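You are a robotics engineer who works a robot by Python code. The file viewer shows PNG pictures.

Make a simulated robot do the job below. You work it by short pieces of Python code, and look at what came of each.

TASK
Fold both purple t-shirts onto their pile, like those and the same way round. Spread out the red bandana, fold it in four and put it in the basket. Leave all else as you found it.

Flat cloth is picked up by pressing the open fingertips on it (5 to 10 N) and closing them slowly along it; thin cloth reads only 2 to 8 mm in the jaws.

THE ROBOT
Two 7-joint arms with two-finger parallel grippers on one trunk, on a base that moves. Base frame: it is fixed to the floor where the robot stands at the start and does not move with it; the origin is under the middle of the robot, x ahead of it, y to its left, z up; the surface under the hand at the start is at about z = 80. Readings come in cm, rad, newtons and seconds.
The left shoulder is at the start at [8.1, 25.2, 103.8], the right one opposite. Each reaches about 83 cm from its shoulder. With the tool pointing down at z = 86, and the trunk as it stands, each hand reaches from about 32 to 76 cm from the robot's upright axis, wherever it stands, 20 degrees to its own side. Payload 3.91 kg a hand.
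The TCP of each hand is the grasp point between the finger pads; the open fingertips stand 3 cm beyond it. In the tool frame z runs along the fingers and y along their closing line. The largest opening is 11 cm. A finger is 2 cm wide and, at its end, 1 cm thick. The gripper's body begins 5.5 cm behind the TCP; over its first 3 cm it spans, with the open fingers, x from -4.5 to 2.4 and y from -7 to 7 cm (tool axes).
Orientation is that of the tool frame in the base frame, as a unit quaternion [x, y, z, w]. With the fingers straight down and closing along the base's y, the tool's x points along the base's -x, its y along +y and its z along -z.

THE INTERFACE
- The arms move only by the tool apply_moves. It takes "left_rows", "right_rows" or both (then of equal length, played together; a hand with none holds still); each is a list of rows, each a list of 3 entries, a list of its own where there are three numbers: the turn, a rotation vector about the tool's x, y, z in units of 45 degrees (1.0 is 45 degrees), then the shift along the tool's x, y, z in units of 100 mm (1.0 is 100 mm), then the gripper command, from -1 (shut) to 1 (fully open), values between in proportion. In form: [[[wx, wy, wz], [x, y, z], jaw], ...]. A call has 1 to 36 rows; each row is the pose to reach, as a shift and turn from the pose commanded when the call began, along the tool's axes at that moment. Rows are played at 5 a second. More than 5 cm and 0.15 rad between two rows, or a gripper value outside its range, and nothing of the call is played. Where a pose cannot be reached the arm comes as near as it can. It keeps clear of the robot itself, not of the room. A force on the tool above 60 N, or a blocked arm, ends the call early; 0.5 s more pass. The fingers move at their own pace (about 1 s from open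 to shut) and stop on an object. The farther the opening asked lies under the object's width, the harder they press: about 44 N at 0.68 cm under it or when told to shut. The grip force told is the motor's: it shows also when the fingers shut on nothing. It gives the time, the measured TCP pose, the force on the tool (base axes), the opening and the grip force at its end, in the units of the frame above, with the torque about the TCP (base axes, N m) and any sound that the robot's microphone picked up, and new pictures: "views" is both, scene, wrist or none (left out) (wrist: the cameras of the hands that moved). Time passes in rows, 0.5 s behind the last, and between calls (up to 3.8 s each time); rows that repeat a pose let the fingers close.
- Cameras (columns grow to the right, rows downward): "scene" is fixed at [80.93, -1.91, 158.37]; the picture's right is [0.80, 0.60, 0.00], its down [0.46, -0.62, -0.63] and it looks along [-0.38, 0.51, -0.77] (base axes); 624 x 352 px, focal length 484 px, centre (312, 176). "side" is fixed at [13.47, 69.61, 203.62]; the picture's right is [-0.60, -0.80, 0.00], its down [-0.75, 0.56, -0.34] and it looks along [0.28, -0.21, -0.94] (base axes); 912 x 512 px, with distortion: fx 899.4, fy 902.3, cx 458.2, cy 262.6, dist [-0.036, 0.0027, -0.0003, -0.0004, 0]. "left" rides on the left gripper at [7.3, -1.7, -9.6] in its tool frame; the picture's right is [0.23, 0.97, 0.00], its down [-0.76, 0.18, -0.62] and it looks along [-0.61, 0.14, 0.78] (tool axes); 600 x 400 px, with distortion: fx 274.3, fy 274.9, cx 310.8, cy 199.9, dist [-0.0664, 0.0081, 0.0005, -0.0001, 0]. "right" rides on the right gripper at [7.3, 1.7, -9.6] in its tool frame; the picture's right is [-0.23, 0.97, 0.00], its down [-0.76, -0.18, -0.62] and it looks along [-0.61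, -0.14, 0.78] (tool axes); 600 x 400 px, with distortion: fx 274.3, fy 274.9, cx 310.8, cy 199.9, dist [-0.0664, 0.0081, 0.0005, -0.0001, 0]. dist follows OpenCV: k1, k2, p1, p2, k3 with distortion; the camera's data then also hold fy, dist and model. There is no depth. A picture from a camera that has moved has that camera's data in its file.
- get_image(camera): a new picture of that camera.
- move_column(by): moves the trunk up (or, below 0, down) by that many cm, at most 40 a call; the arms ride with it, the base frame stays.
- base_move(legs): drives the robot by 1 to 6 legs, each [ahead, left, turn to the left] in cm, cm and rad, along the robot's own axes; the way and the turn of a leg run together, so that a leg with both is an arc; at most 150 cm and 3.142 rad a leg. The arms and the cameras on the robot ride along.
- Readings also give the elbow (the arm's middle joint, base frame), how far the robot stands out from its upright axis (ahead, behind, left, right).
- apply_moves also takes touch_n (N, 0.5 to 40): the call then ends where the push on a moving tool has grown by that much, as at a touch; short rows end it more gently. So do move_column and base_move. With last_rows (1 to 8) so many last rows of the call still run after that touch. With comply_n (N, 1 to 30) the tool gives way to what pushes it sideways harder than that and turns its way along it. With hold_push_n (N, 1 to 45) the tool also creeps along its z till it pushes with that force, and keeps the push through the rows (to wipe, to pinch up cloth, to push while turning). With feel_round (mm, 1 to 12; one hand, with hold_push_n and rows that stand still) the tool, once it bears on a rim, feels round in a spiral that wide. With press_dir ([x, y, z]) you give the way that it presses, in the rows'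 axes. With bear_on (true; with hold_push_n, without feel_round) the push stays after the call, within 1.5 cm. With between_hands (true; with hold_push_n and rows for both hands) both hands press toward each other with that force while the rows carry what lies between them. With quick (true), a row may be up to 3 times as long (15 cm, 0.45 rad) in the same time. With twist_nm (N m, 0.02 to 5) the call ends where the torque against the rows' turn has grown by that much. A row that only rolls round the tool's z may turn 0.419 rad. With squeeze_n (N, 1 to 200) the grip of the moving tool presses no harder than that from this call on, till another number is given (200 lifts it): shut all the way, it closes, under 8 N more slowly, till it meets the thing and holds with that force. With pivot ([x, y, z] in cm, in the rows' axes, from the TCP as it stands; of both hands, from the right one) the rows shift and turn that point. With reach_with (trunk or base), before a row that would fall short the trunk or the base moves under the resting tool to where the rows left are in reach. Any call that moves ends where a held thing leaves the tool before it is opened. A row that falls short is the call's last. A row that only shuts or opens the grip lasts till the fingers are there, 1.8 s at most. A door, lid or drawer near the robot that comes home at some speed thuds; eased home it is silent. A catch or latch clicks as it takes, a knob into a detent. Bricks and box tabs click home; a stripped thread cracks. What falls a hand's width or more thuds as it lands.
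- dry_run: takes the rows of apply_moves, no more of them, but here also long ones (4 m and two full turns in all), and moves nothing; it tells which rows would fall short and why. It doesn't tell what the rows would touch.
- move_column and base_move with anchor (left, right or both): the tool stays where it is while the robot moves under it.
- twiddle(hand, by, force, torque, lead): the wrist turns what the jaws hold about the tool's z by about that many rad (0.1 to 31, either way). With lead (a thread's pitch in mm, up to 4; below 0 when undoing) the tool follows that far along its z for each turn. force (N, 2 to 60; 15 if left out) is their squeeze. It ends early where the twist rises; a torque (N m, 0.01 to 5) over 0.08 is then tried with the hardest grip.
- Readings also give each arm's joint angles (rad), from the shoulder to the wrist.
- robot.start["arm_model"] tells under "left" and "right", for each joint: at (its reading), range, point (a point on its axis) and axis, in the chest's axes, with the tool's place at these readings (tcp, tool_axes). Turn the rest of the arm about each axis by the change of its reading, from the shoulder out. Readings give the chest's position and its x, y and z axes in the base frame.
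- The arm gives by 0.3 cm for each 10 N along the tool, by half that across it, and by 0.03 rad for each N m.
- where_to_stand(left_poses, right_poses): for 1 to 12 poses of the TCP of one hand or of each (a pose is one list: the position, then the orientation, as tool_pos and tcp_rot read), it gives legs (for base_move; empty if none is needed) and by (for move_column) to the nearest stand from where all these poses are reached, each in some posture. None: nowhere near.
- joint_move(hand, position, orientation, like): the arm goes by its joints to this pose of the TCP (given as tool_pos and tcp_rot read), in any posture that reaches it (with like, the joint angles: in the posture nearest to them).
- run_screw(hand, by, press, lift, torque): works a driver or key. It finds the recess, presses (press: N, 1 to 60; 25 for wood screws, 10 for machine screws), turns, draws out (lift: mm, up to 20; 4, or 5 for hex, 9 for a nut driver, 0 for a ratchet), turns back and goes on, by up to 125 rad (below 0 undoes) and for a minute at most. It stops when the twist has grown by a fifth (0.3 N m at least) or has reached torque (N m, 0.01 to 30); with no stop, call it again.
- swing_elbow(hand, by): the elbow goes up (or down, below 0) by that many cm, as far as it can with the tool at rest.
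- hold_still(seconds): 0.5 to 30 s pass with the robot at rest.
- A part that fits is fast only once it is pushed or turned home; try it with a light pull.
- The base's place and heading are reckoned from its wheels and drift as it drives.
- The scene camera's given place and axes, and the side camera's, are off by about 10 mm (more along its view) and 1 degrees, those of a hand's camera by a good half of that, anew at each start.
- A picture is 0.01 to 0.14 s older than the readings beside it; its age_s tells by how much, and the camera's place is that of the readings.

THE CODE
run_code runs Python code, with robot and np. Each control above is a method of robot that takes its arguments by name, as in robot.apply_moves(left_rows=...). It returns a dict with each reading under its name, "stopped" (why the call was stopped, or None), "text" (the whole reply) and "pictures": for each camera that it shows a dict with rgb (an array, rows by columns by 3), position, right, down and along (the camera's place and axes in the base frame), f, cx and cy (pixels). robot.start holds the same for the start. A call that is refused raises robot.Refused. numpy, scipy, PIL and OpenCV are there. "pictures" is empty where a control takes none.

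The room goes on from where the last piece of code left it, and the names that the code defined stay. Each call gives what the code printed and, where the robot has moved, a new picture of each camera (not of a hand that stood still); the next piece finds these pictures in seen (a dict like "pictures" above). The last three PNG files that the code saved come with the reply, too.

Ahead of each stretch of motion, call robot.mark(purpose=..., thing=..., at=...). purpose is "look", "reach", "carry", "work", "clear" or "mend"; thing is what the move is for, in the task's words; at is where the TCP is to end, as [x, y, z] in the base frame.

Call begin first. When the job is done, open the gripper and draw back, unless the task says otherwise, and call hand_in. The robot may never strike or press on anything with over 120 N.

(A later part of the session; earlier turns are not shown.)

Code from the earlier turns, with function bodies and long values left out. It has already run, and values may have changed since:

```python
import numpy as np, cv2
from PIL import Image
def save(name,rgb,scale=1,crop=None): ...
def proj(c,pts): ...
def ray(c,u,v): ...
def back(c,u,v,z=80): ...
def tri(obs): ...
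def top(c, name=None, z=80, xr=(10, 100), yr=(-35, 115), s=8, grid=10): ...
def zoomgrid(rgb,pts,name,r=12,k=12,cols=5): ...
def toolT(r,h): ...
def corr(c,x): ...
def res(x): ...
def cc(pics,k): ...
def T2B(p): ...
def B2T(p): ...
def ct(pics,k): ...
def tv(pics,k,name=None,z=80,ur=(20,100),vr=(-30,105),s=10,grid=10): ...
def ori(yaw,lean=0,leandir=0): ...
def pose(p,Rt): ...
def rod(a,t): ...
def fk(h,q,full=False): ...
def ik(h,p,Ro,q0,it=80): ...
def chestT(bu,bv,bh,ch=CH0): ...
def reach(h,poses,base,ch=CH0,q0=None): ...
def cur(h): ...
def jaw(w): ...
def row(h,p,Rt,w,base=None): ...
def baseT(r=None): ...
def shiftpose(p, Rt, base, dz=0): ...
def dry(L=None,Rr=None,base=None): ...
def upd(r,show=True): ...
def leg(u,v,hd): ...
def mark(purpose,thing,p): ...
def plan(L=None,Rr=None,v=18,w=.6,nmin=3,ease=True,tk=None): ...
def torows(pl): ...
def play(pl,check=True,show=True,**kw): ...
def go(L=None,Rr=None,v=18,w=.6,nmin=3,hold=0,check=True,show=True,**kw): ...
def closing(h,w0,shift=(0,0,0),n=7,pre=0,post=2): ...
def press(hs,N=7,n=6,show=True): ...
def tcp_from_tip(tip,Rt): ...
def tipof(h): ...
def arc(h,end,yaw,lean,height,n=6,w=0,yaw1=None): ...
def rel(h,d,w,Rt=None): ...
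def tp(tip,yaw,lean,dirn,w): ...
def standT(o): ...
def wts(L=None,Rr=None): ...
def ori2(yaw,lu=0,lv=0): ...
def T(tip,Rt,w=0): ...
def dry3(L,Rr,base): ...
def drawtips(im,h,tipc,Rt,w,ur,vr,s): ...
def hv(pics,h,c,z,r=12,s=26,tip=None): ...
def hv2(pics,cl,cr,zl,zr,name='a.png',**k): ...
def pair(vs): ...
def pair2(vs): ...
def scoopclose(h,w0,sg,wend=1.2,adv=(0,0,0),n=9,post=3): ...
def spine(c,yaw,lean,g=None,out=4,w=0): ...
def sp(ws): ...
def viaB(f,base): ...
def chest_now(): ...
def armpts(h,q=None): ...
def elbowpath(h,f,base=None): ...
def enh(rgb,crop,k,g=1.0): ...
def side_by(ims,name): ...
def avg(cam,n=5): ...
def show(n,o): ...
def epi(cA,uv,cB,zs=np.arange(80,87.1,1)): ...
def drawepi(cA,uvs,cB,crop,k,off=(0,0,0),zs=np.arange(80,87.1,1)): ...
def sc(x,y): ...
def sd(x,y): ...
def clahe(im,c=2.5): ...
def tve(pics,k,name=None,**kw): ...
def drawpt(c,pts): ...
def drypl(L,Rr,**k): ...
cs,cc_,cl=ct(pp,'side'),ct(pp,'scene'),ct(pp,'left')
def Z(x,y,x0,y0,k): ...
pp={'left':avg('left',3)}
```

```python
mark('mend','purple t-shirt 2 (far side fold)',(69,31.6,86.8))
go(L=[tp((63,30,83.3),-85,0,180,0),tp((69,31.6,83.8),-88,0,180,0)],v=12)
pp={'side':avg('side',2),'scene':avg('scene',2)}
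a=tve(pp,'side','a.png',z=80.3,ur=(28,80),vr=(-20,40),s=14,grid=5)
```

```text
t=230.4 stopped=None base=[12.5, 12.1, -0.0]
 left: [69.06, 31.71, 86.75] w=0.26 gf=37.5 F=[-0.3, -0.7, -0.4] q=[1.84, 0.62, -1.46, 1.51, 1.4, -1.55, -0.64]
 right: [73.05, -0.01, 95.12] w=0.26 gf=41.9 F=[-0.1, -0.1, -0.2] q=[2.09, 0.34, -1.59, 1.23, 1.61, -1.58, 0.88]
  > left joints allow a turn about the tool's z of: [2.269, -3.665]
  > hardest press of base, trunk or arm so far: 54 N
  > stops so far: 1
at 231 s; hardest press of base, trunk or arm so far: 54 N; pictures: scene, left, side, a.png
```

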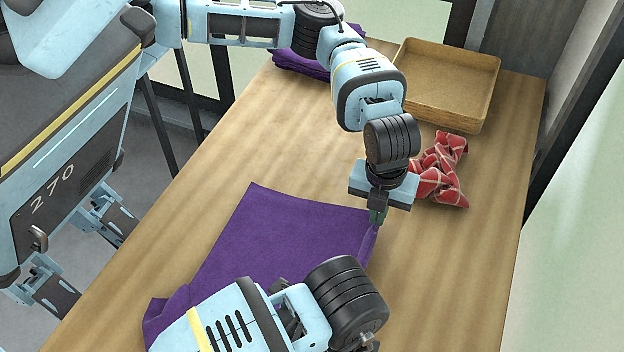

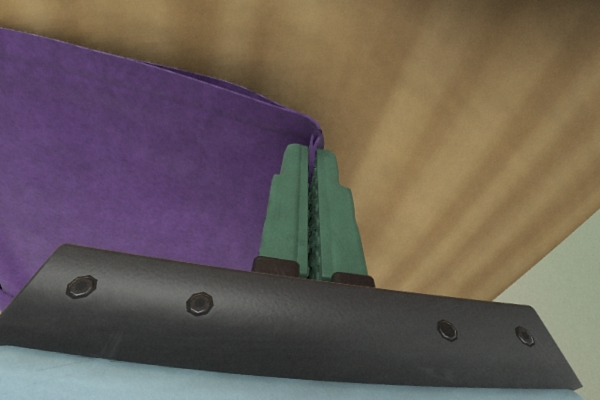

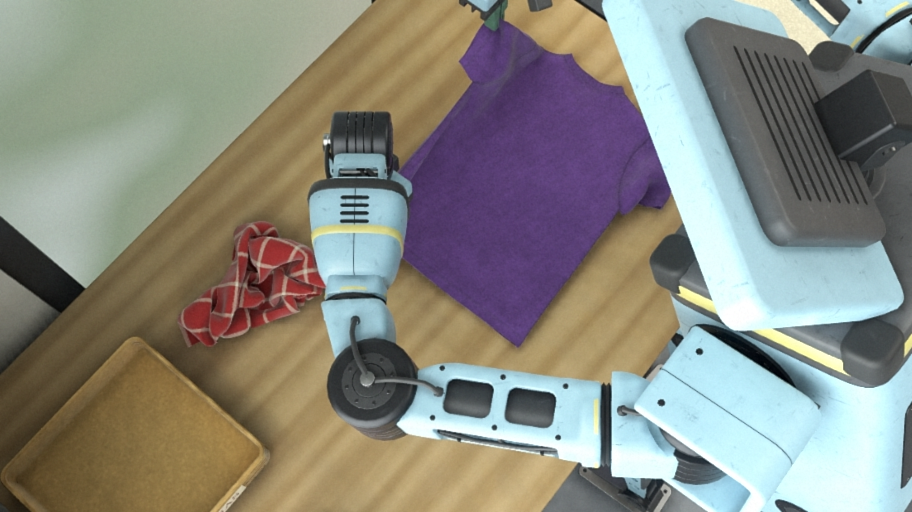

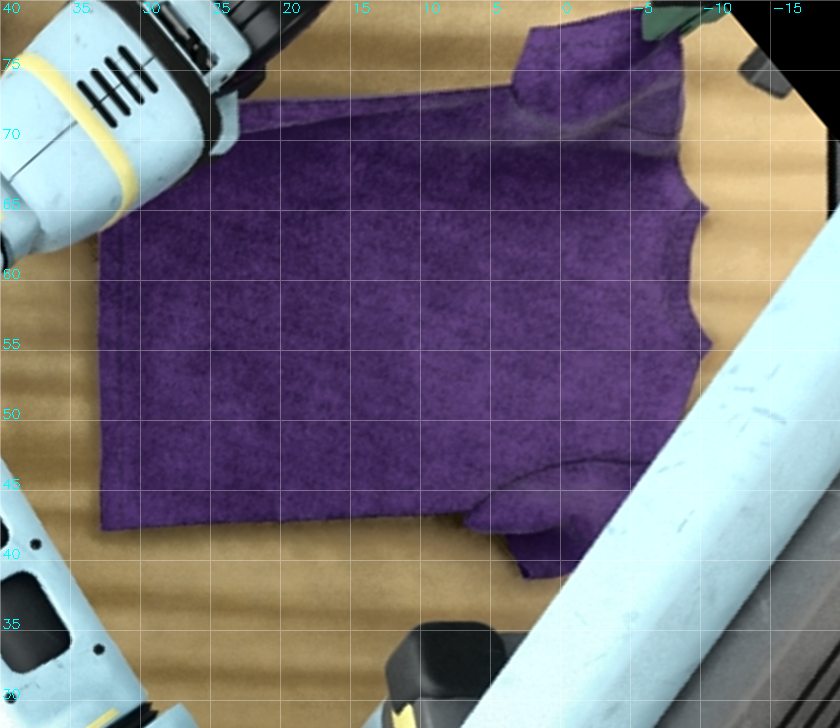

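```python
mark('work','purple t-shirt 2 (far side fold)',(57,-0.5,84.8))
go(L=[tp((66.6,31.5,83.1),-88,10,180,0),tp((64.2,31.4,82.2),-88,20,180,0),tp((62.5,31.3,81.0),-88,28,180,0)],
   Rr=[tp((67.5,-0.2,90.2),0,10,180,0),tp((62,-0.4,86.4),0,20,180,0),tp((58.5,-0.5,82.3),0,28,180,0)],v=12,hold=1)
pp={'side':avg('side',3),'scene':avg('scene',3)}
a=tve(pp,'side','a.png',z=80.3,ur=(28,80),vr=(-20,40),s=14,grid=5)
b=tve(pp,'scene','b.png',z=80.3,ur=(28,80),vr=(-20,40),s=14,grid=5)
```

```text
t=233.1 stopped=None base=[12.5, 12.1, -0.0]
 left: [61.07, 31.29, 83.66] w=0.26 gf=37.7 F=[0.1, -0.6, 0.3] q=[1.68, 0.86, -1.55, 2.16, 0.74, -1.38, -0.15]
 right: [57.08, -0.55, 85.05] w=0.26 gf=41.3 F=[0.3, -0.2, -0.1] q=[1.94, 0.62, -1.83, 2.23, 0.8, -1.42, 1.72]
  > left joints allow a turn about the tool's z of: [3.316, -4.538]
  > right joints allow a turn about the tool's z of: [2.793, -5.236]
  > hardest press of base, trunk or arm so far: 54 N
  > stops so far: 1
at 233 s; hardest press of base, trunk or arm so far: 54 N; pictures: scene, right, left, side, a.png, b.png
```

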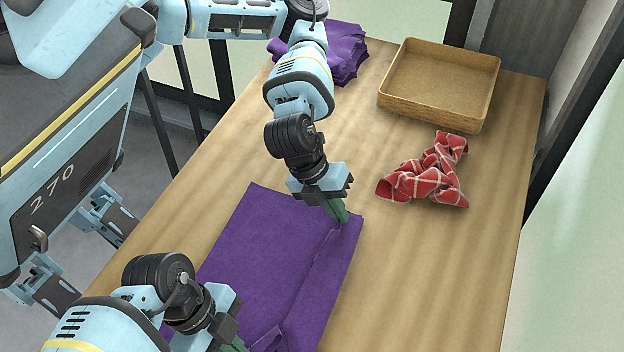

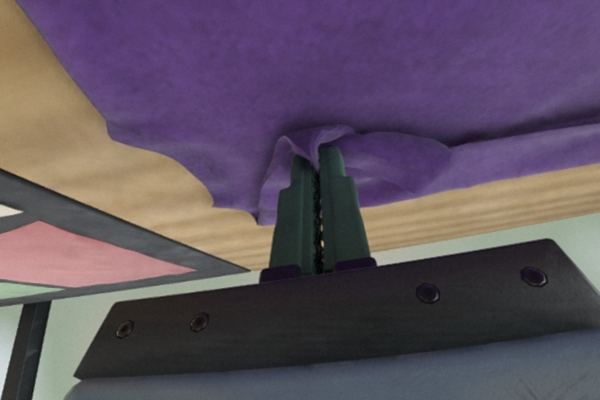

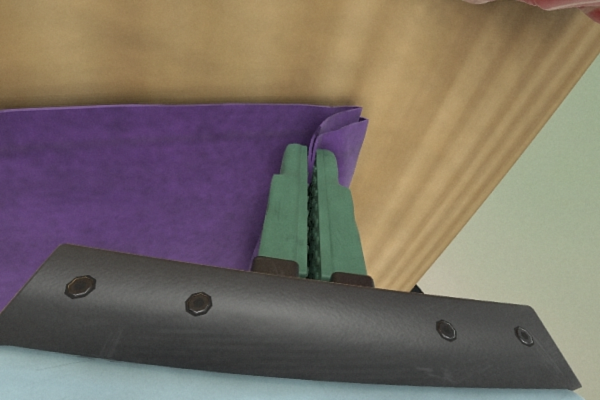

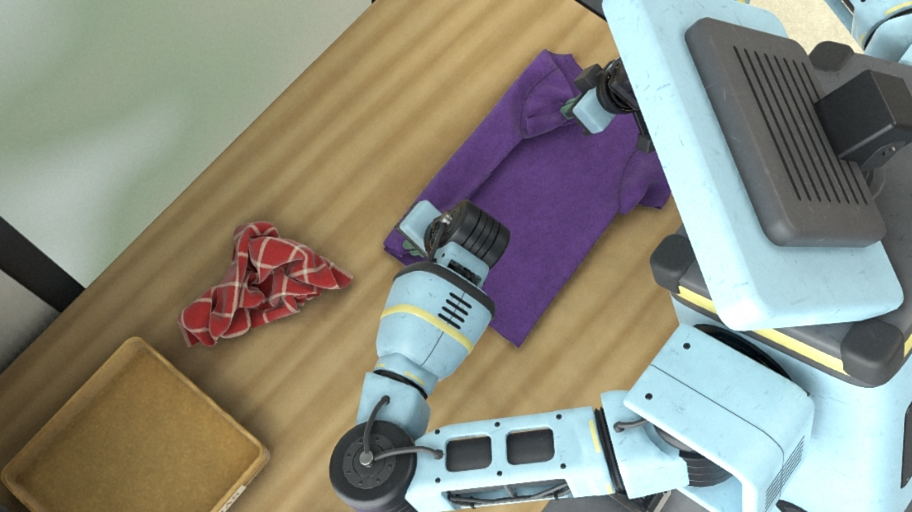

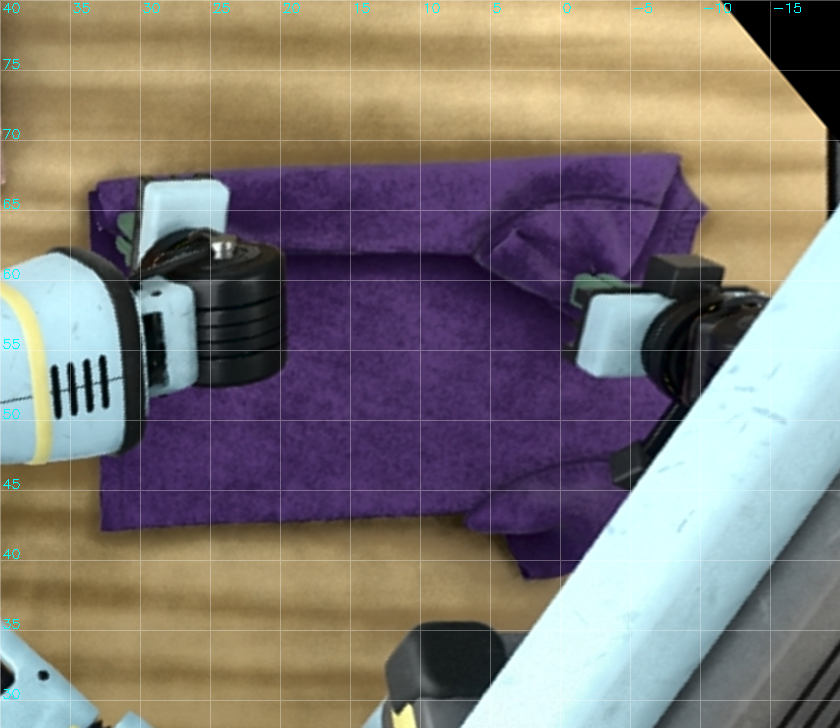

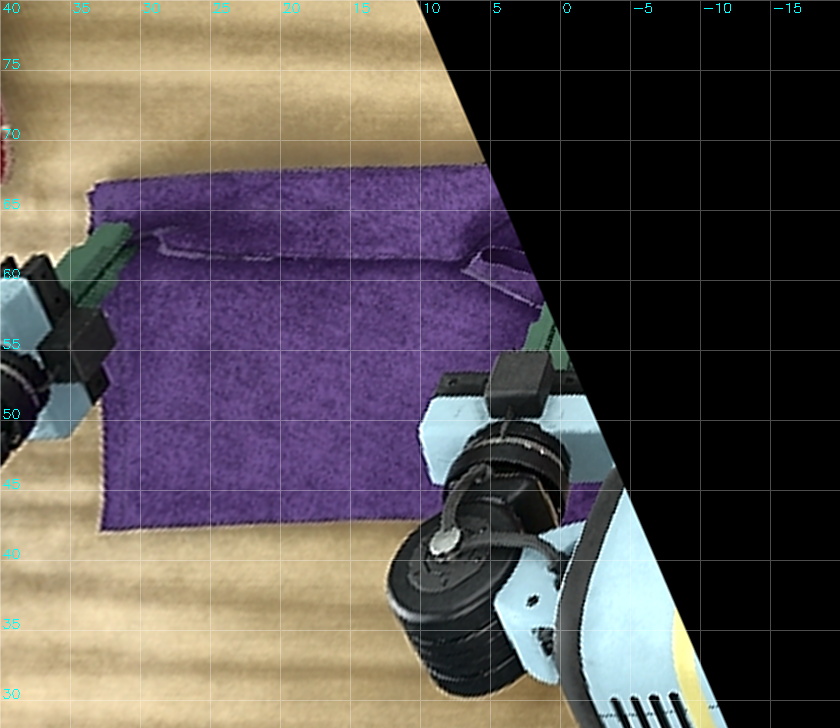

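```python
mark('clear','purple t-shirt 2 (far side fold)',(53.5,1,89))
go(L=[tp((62.3,31.3,81.0),-88,12,180,2.2),tp((60,31.3,80.7),-88,0,180,2.2),tp((56.5,31.4,80.7),-88,0,180,2.2),tp((54.5,31.5,82.5),-88,0,180,2.6),tp((53.2,31.6,85),-88,0,180,3.0)],
   Rr=[tp((58.2,-0.5,82.1),0,18,180,2.4),tp((56.3,-0.5,81.8),0,8,180,2.4),tp((53.6,-0.5,81.9),2,0,180,2.4),tp((52,-0.3,83.8),20,0,180,2.8),tp((50,0.5,86),60,0,180,3.0)],v=12)
pp={'side':avg('side',3),'scene':avg('scene',3)}
a=tve(pp,'side','a.png',z=80.3,ur=(28,80),vr=(-20,40),s=14,grid=5)
b=tve(pp,'scene','b.png',z=80.3,ur=(28,80),vr=(-20,40),s=14,grid=5)
```

```text
t=236.7 stopped=None base=[12.5, 12.1, -0.0]
 left: [53.19, 31.63, 87.93] w=2.97 gf=0.1 F=[0.2, -0.5, 0.0] q=[1.8, 0.88, -1.48, 2.19, 1.38, -1.58, -0.24]
 right: [50.03, 0.58, 89.0] w=3.04 gf=0.1 F=[0.4, -0.1, -0.2] q=[2.06, 0.6, -1.74, 2.2, 1.48, -1.43, 0.56]
  > left joints allow a turn about the tool's z of: [2.793, -3.316]
  > right joints allow a turn about the tool's z of: [2.443, -3.491]
  > hardest press of base, trunk or arm so far: 54 N
  > stops so far: 1
at 237 s; hardest press of base, trunk or arm so far: 54 N; pictures: scene, right, left, side, a.png, b.png
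```

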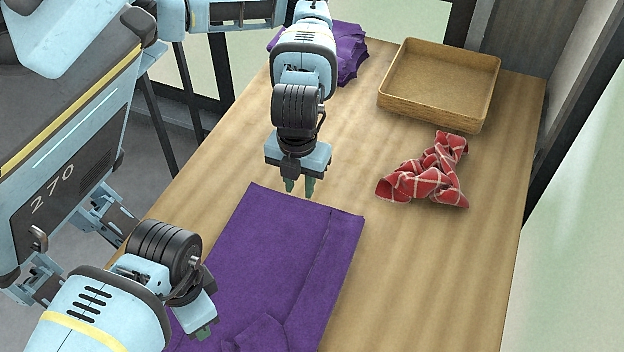

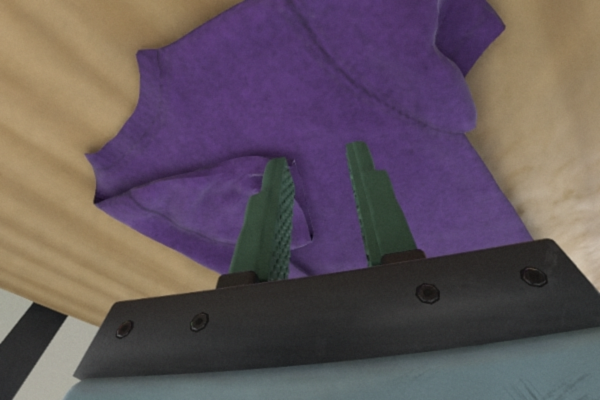

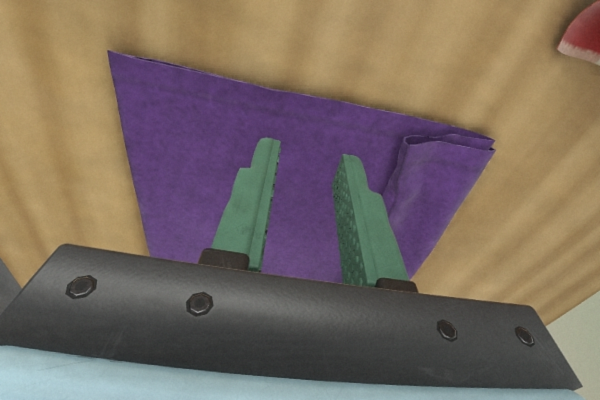

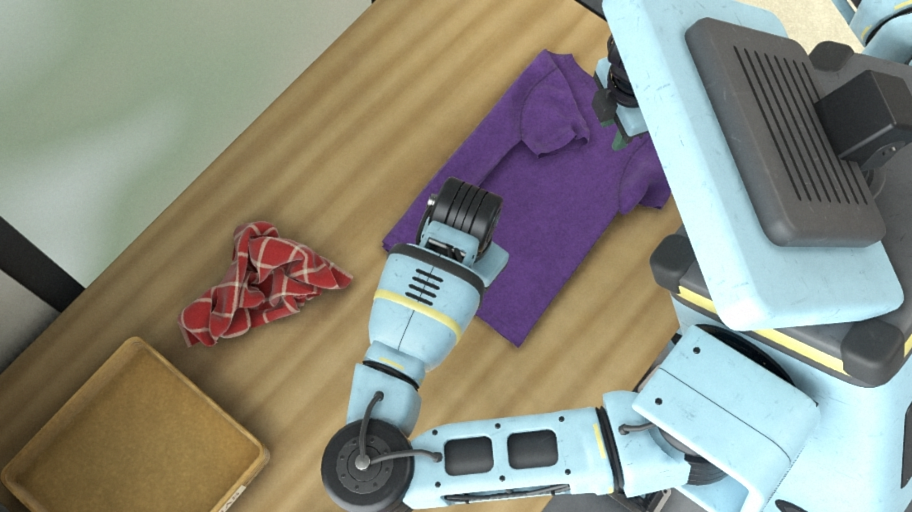

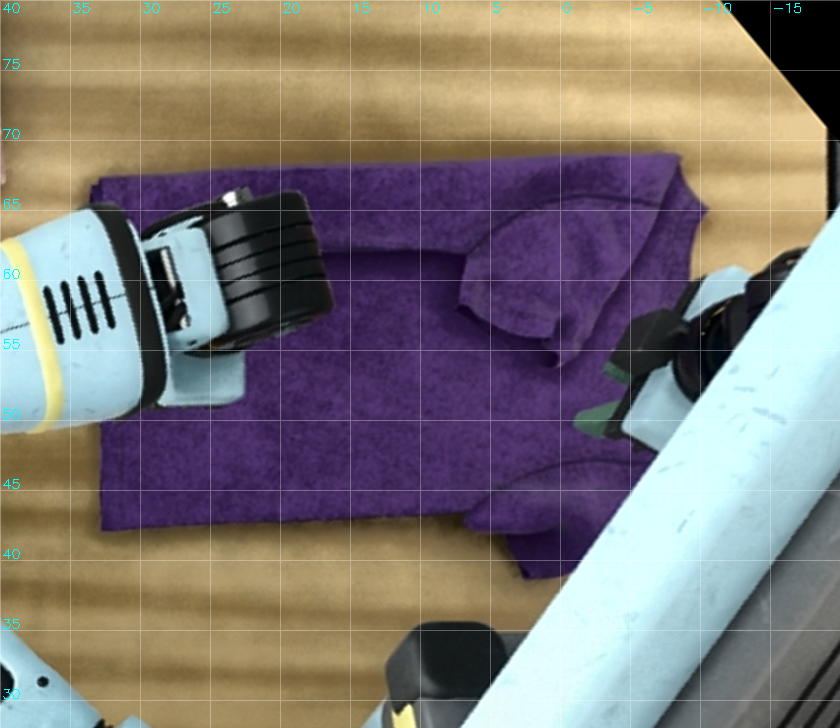

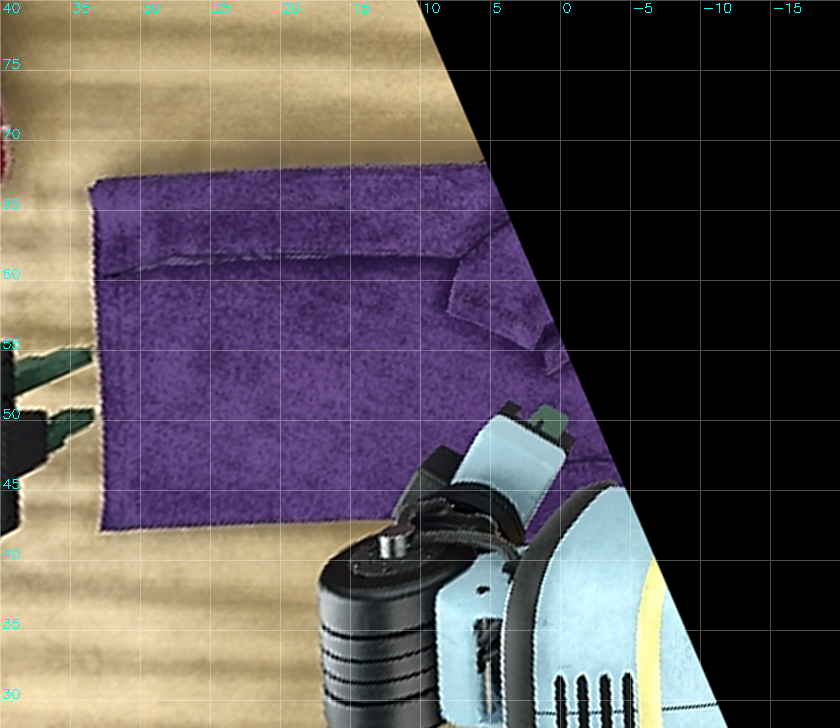

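```python
mark('reach','purple t-shirt 2 (near hem corner and cuff)',(43.6,31.6,88))
upd(robot.base_move(legs=[leg(3.0,12.1,0)]))
pp={'side':avg('side',4),'scene':avg('scene',3),'left':avg('left',3),'right':avg('right',3)}
a=tve(pp,'side','a.png',z=80.3,ur=(28,80),vr=(-20,40),s=14,grid=5)
hv2(pp,(44,30),(42,1),79.8,80.4,'b.png')
Image.fromarray(enh(pp['right']['rgb'],(150,0,550,260),3)).save('c.png')
```

```text
t=238.1 stopped=None base=[3.1, 11.7, 0.1]
 left: [43.56, 31.84, 88.03] w=2.97 gf=0.1 F=[-0.4, -0.2, 0.2] q=[1.8, 0.88, -1.48, 2.18, 1.39, -1.58, -0.24]
 right: [40.53, 0.8, 89.0] w=3.04 gf=0.0 F=[0.2, 0.1, -0.5] q=[2.06, 0.6, -1.74, 2.2, 1.48, -1.43, 0.56]
  > hardest press of base, trunk or arm so far: 54 N
  > stops so far: 1
at 238 s; hardest press of base, trunk or arm so far: 54 N; pictures: scene, right, left, side, a.png, b.png, c.png
```

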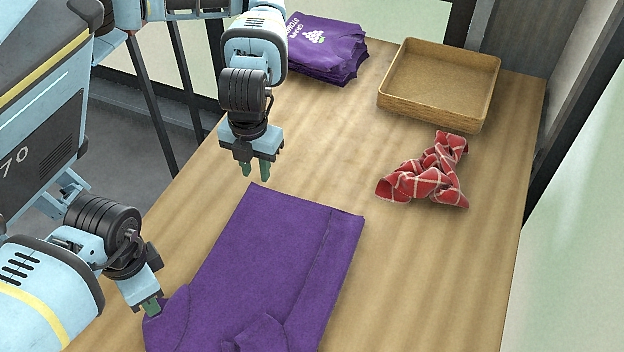

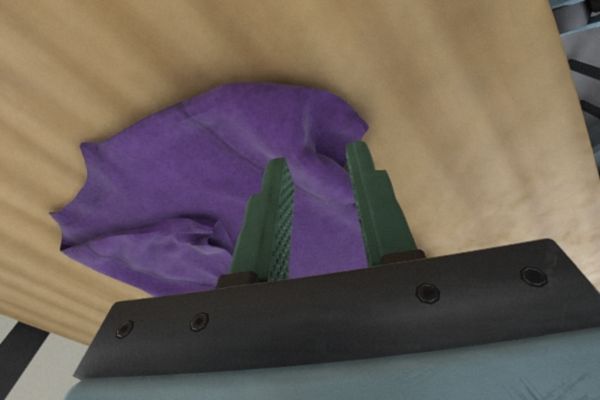

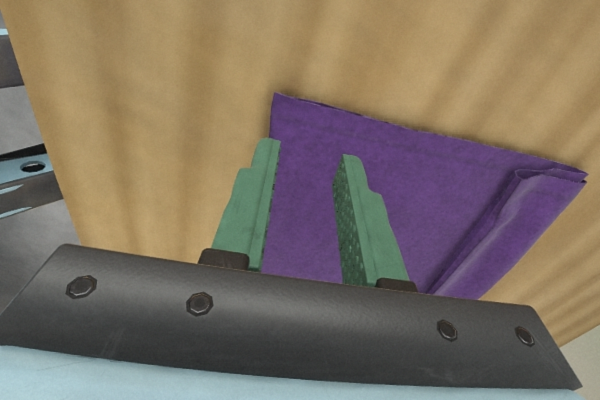

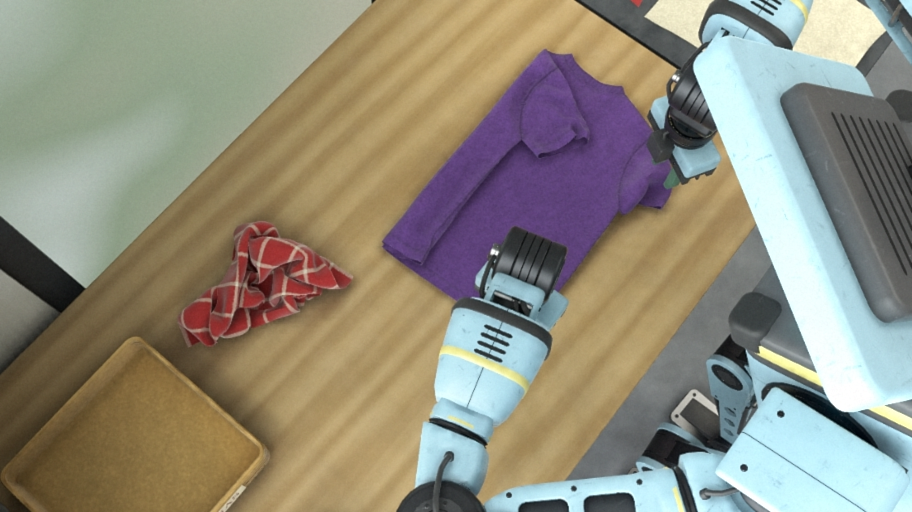

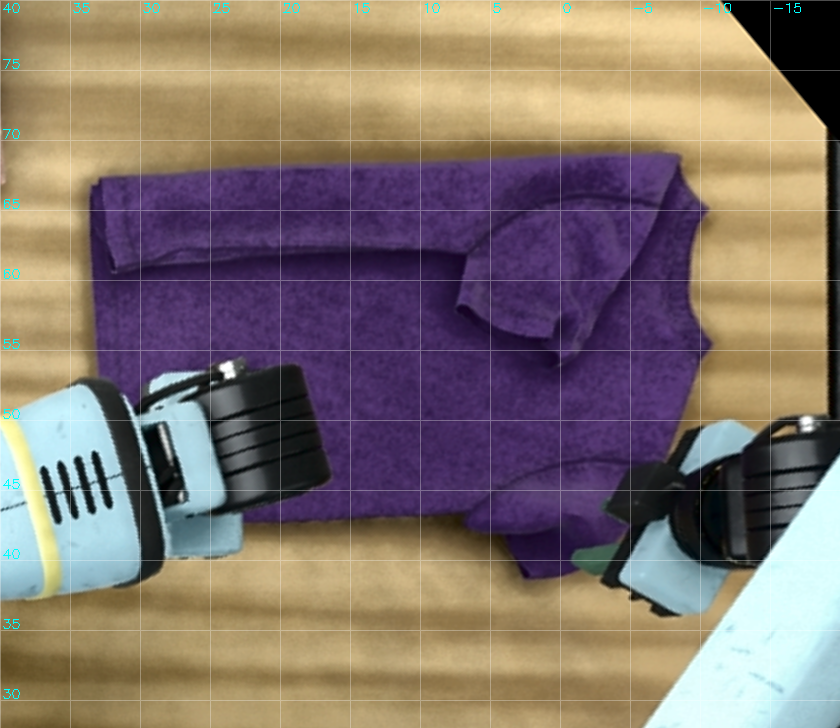

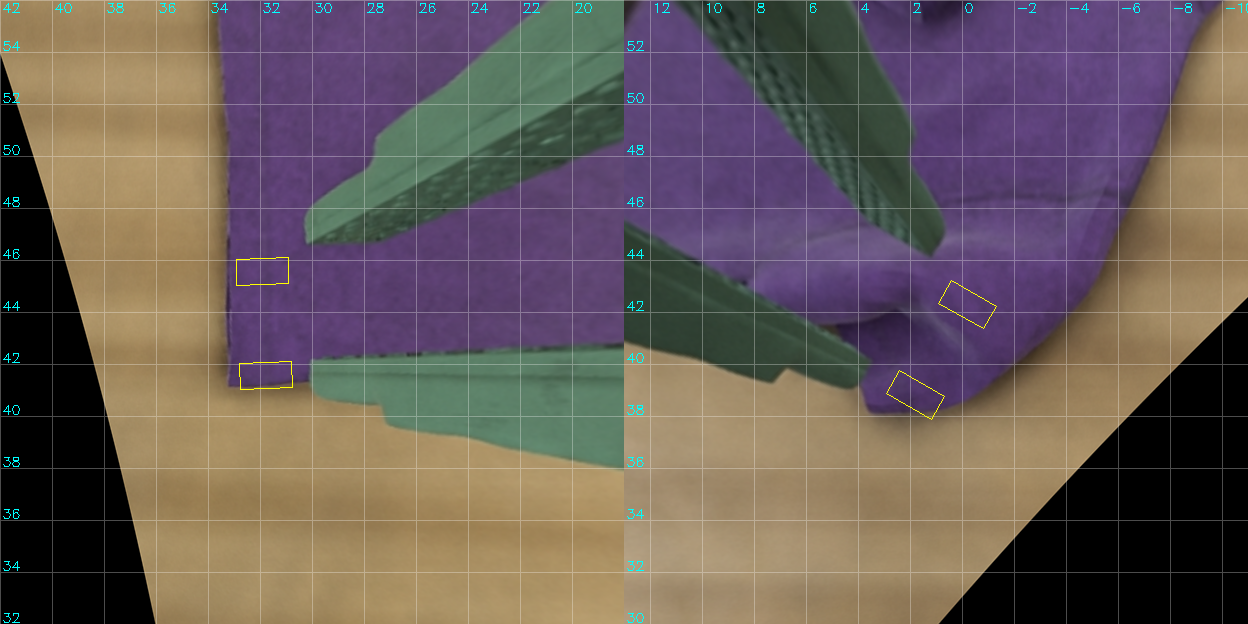

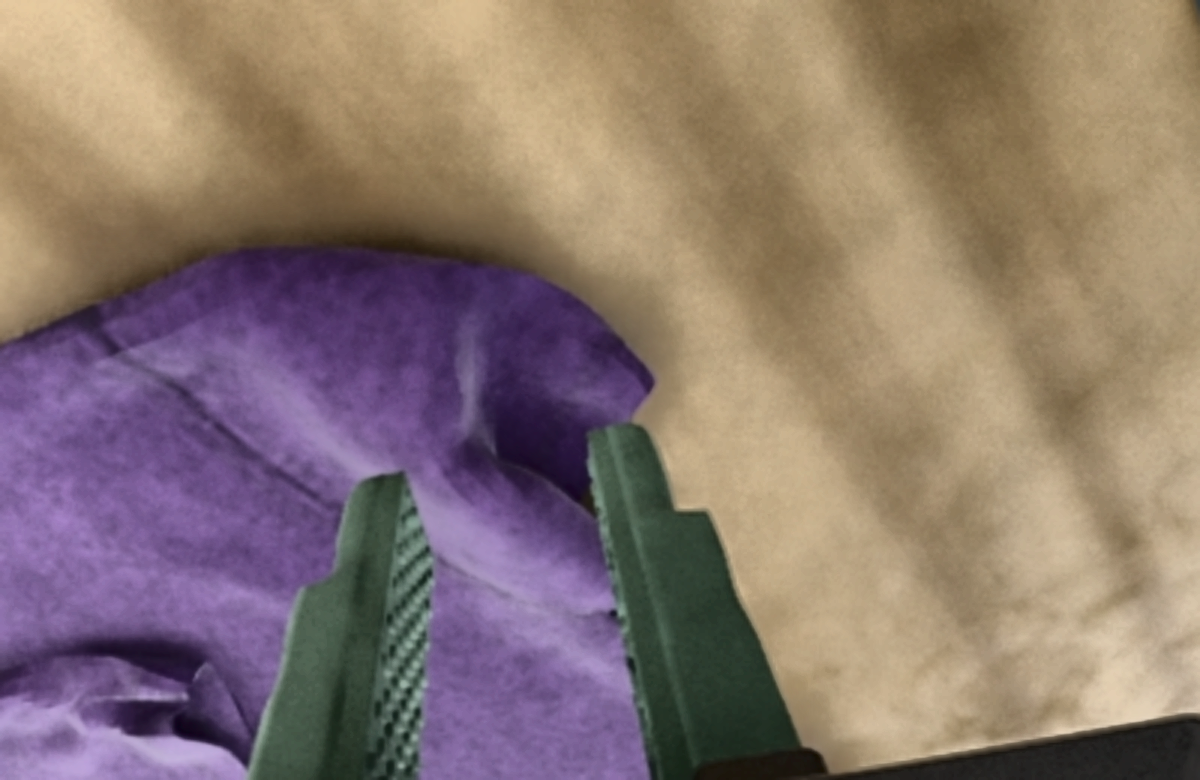

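```python
mark('reach','purple t-shirt 2 (near hem corner and cuff)',(43.6,31.8,82.7))
go(L=[T((43.6,31.8,80.4),ori2(-88),3.0)],Rr=[T((40.5,1.2,81.1),ori2(62),3.0)],v=10,show=False)
press(['left','right'],7,6)
pp={'left':avg('left',2),'right':avg('right',2)}
Image.fromarray(np.hstack([pp['left']['rgb'],pp['right']['rgb']])).save('a.png')
print(tipof('left'),tipof('right'))
```

```text
t=241.1 stopped=None base=[3.0, 11.7, -0.1]
 left: [43.57, 31.79, 82.86] w=2.97 gf=0.1 F=[-0.0, 0.3, 5.3] q=[1.71, 0.86, -1.53, 2.14, 1.26, -1.5, -0.26]
 right: [40.51, 1.24, 83.29] w=2.9 gf=0.1 F=[0.0, -0.8, 7.2] q=[1.95, 0.56, -1.82, 2.15, 1.33, -1.37, 0.54]
  > left joints allow a turn about the tool's z of: [2.793, -3.316]
  > right joints allow a turn about the tool's z of: [2.618, -3.491]
  > hardest press of base, trunk or arm so far: 54 N
  > stops so far: 1
[43.57985759 31.78033077 79.86002996] [40.51995774  1.24126863 80.29002997]
at 241 s; hardest press of base, trunk or arm so far: 54 N; pictures: scene, right, left, side, a.png
```

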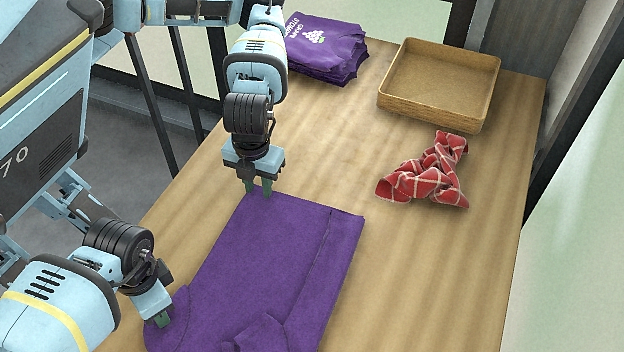

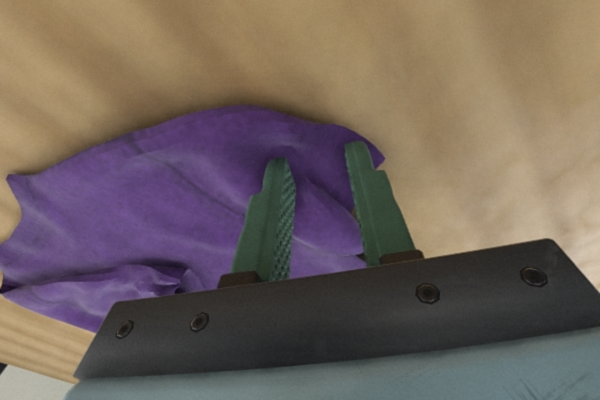

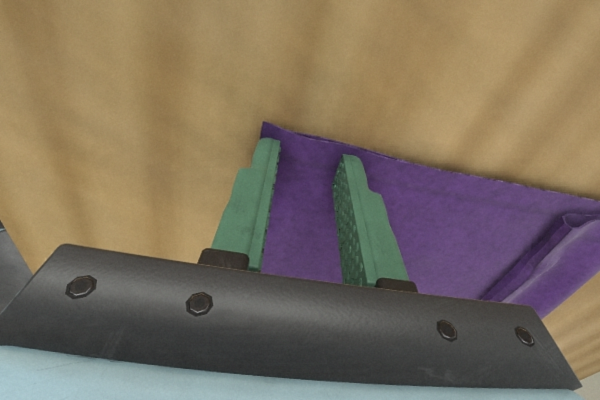

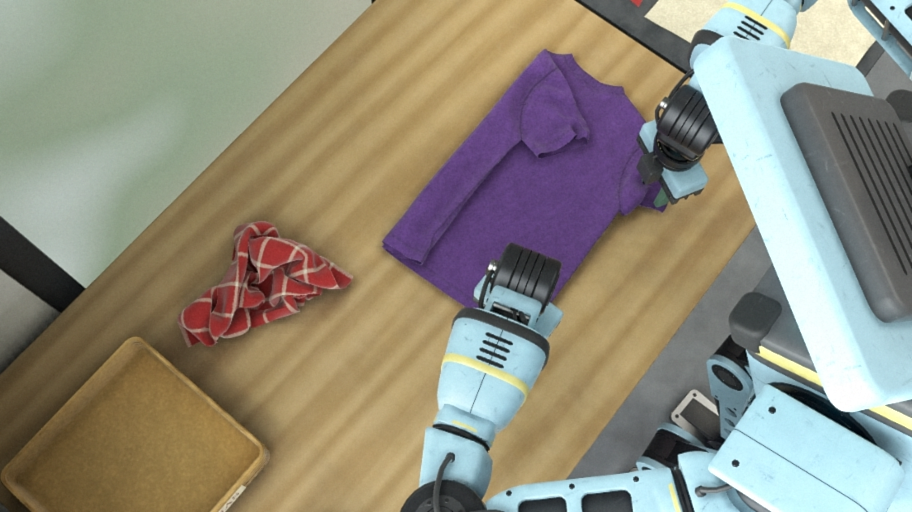

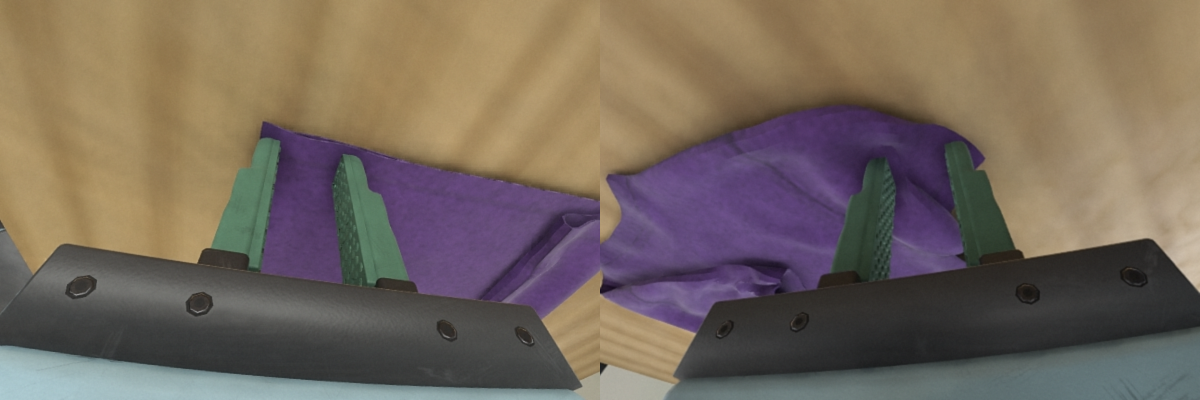

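```python
r=play({'left':closing('left',3.0,(0.7,0,0),n=7,post=3),'right':closing('right',3.0,(0.3,-0.15,0),n=7,post=3)},check=False,hold_push_n=7)
print(tipof('left'),tipof('right'))
pp={'side':avg('side',3),'scene':avg('scene',3)}
a=tve(pp,'side','a.png',z=80.3,ur=(28,80),vr=(-20,40),s=14,grid=5)
```

```text
t=248.1 stopped=None base=[3.0, 11.7, 0.1]
 left: [44.26, 31.79, 82.88] w=0.3 gf=7.4 F=[-0.7, -0.4, 6.7] q=[1.71, 0.86, -1.52, 2.11, 1.27, -1.5, -0.28]
 right: [40.8, 1.08, 83.28] w=0.23 gf=5.4 F=[0.0, -0.7, 7.2] q=[1.95, 0.57, -1.81, 2.14, 1.33, -1.37, 0.53]
  > left joints allow a turn about the tool's z of: [2.793, -3.316]
  > right joints allow a turn about the tool's z of: [2.793, -3.491]
  > hardest press of base, trunk or arm so far: 54 N
  > stops so far: 1
[44.26087896 31.77081459 79.8800779 ] [40.8125716   1.08595801 80.28005401]
at 248 s; hardest press of base, trunk or arm so far: 54 N; pictures: scene, right, left, side, a.png
```

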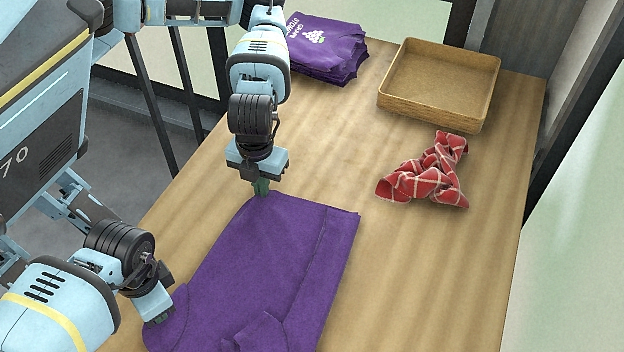

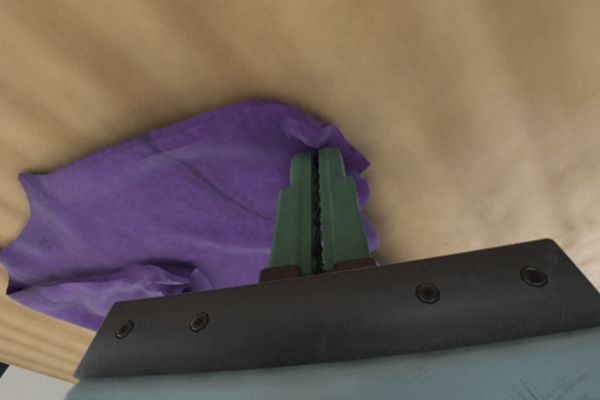

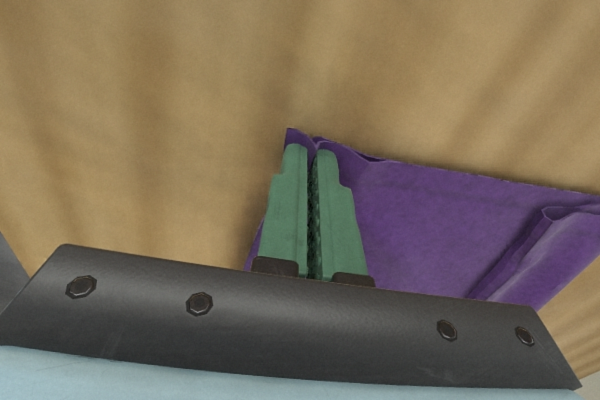

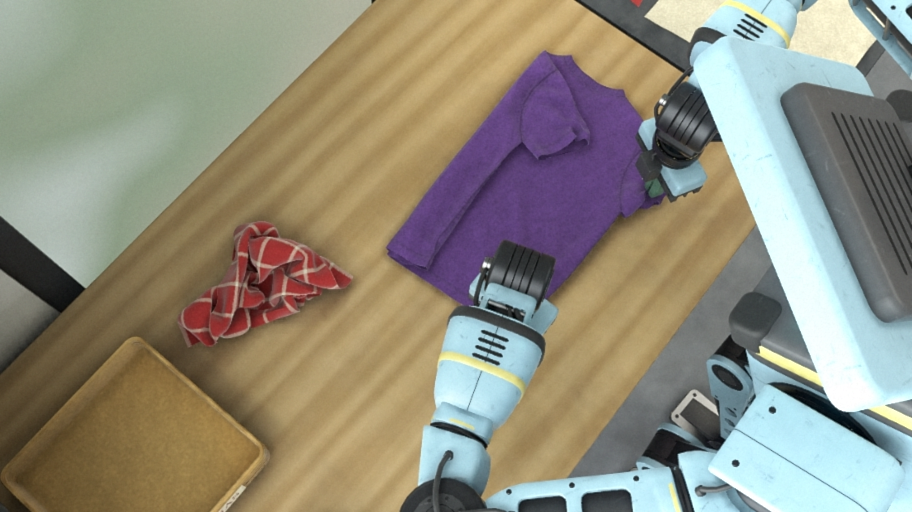

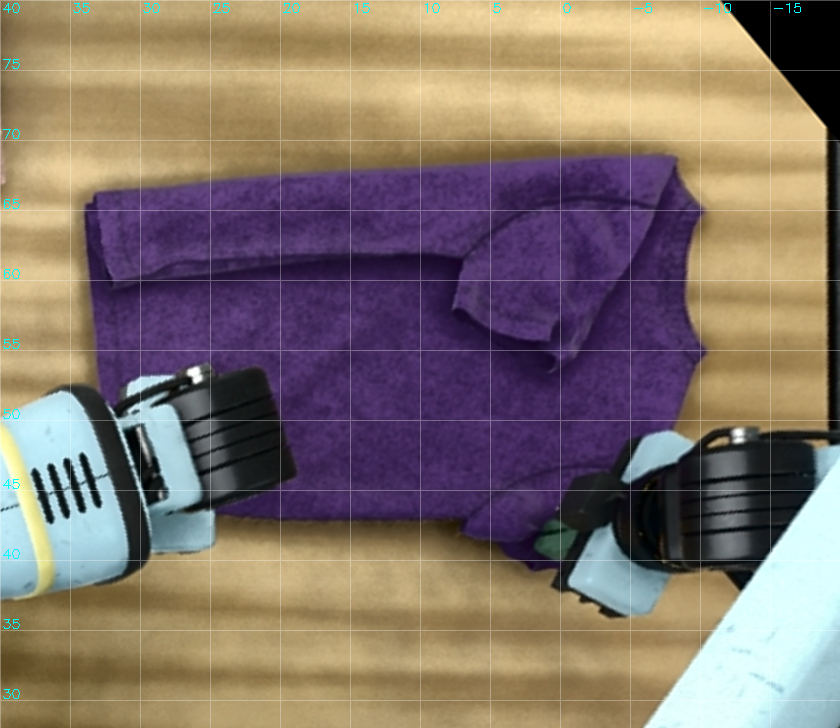

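```python
mark('work','purple t-shirt 2 (near side fold)',(59,1.2,85))
go(L=arc('left',(50.2,32.1,81.2),-88,28,2.2),Rr=arc('right',(57.5,1.2,82.7),62,28,6.6,yaw1=92),v=13,hold=1)
pp={'side':avg('side',3),'scene':avg('scene',3)}
a=tve(pp,'side','a.png',z=80.3,ur=(28,80),vr=(-20,40),s=14,grid=5)
b=tve(pp,'scene','b.png',z=80.3,ur=(28,80),vr=(-20,40),s=14,grid=5)
```

```text
t=250.9 stopped=None base=[3.0, 11.7, 0.1]
 left: [51.63, 32.16, 83.53] w=0.3 gf=6.5 F=[-0.4, -0.6, 0.7] q=[1.75, 0.59, -1.47, 1.42, 1.7, -1.78, -0.69]
 right: [58.92, 1.24, 84.97] w=0.23 gf=4.8 F=[0.4, 0.1, 0.0] q=[1.9, 0.14, -1.65, 0.81, 1.83, -1.78, -0.92]
  > left joints allow a turn about the tool's z of: [2.269, -3.665]
  > right joints allow a turn about the tool's z of: [4.014, -2.094]
  > hardest press of base, trunk or arm so far: 54 N
  > stops so far: 1
at 251 s; hardest press of base, trunk or arm so far: 54 N; pictures: scene, right, left, side, a.png, b.png
```

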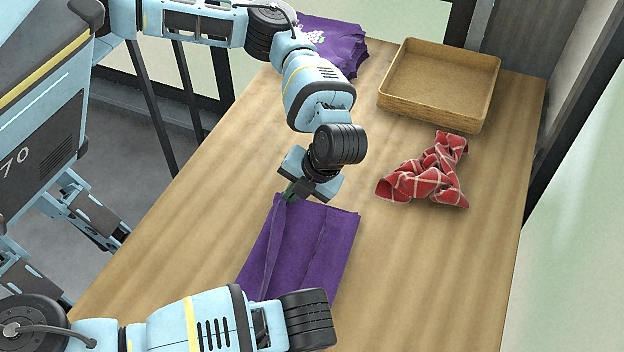

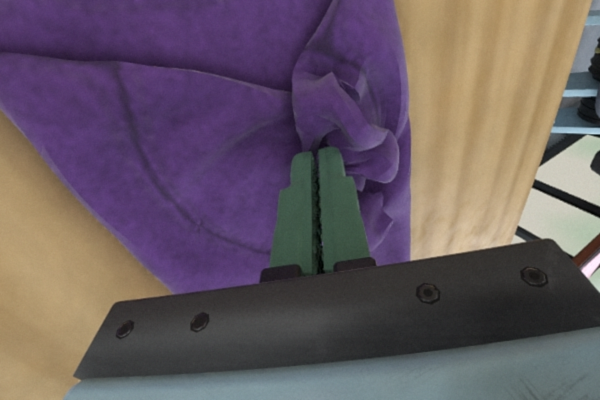

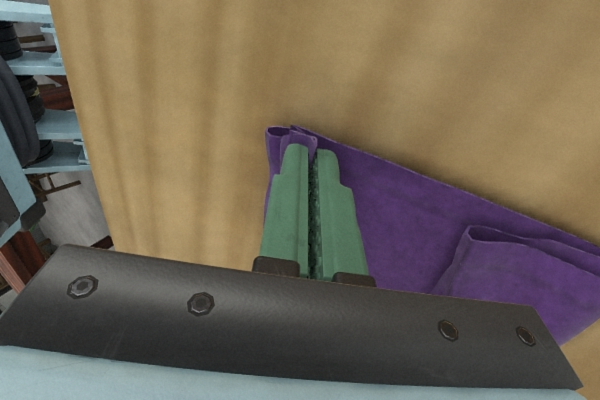

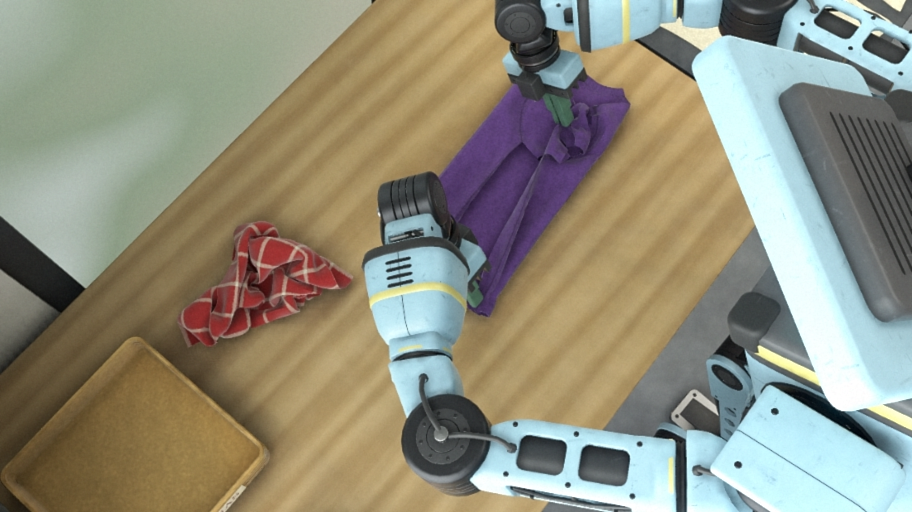

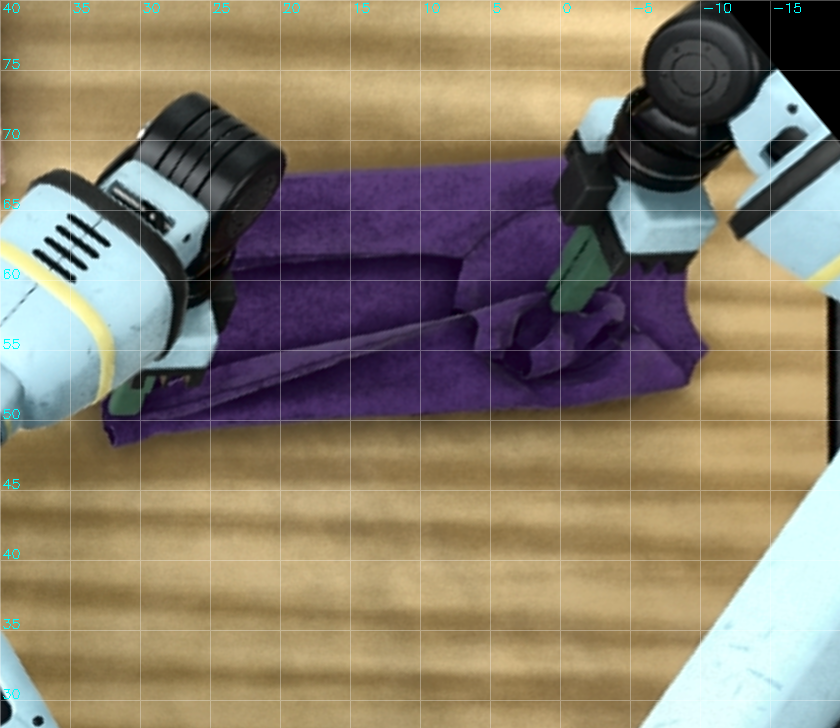

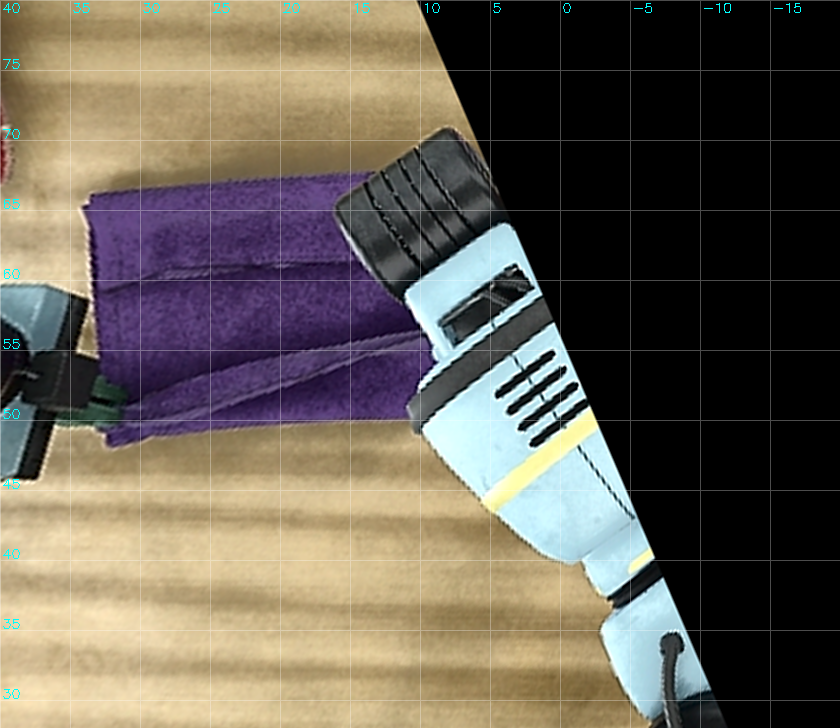

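```python
mark('clear','purple t-shirt 2 (near side fold)',(64,0,89))
L=[tp((50.6,32.1,81.1),-88,12,0,2.2),tp((53,32.1,80.8),-88,0,0,2.2),tp((56.6,32.2,80.8),-88,0,0,2.2),tp((58,31,83),-92,0,0,2.6),tp((59,28,87),-100,0,0,3.0)]
Rr=[tp((57.9,1.3,82.4),90,12,0,2.2),tp((60.3,1.6,82.0),88,0,0,2.2),tp((64.5,2,82.1),86,-5,0,2.2),tp((65,1.5,84.2),80,-5,0,2.6),tp((61,-1,88),65,0,0,3.0)]
print(drypl(L,Rr,v=12))
go(L=L,Rr=Rr,v=12)
pp={'side':avg('side',3),'scene':avg('scene',3)}
a=tve(pp,'side','a.png',z=80.3,ur=(28,80),vr=(-20,40),s=14,grid=5)
b=tve(pp,'scene','b.png',z=80.3,ur=(28,80),vr=(-20,40),s=14,grid=5)
```

```text
every row is in reach
t=253.7 stopped=None base=[3.0, 11.7, 0.1]
 left: [59.1, 28.03, 89.87] w=2.97 gf=0.0 F=[0.0, -0.3, 0.2] q=[1.9, 0.54, -1.46, 1.52, 1.44, -1.6, -0.78]
 right: [61.01, -1.04, 91.0] w=2.81 gf=0.0 F=[0.2, -0.3, 0.0] q=[2.07, 0.43, -1.68, 1.4, 1.61, -1.47, -0.18]
  > left joints allow a turn about the tool's z of: [2.094, -3.84]
  > right joints allow a turn about the tool's z of: [3.142, -2.793]
  > hardest press of base, trunk or arm so far: 54 N
  > stops so far: 1
at 254 s; hardest press of base, trunk or arm so far: 54 N; pictures: scene, right, left, side, a.png, b.png
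```

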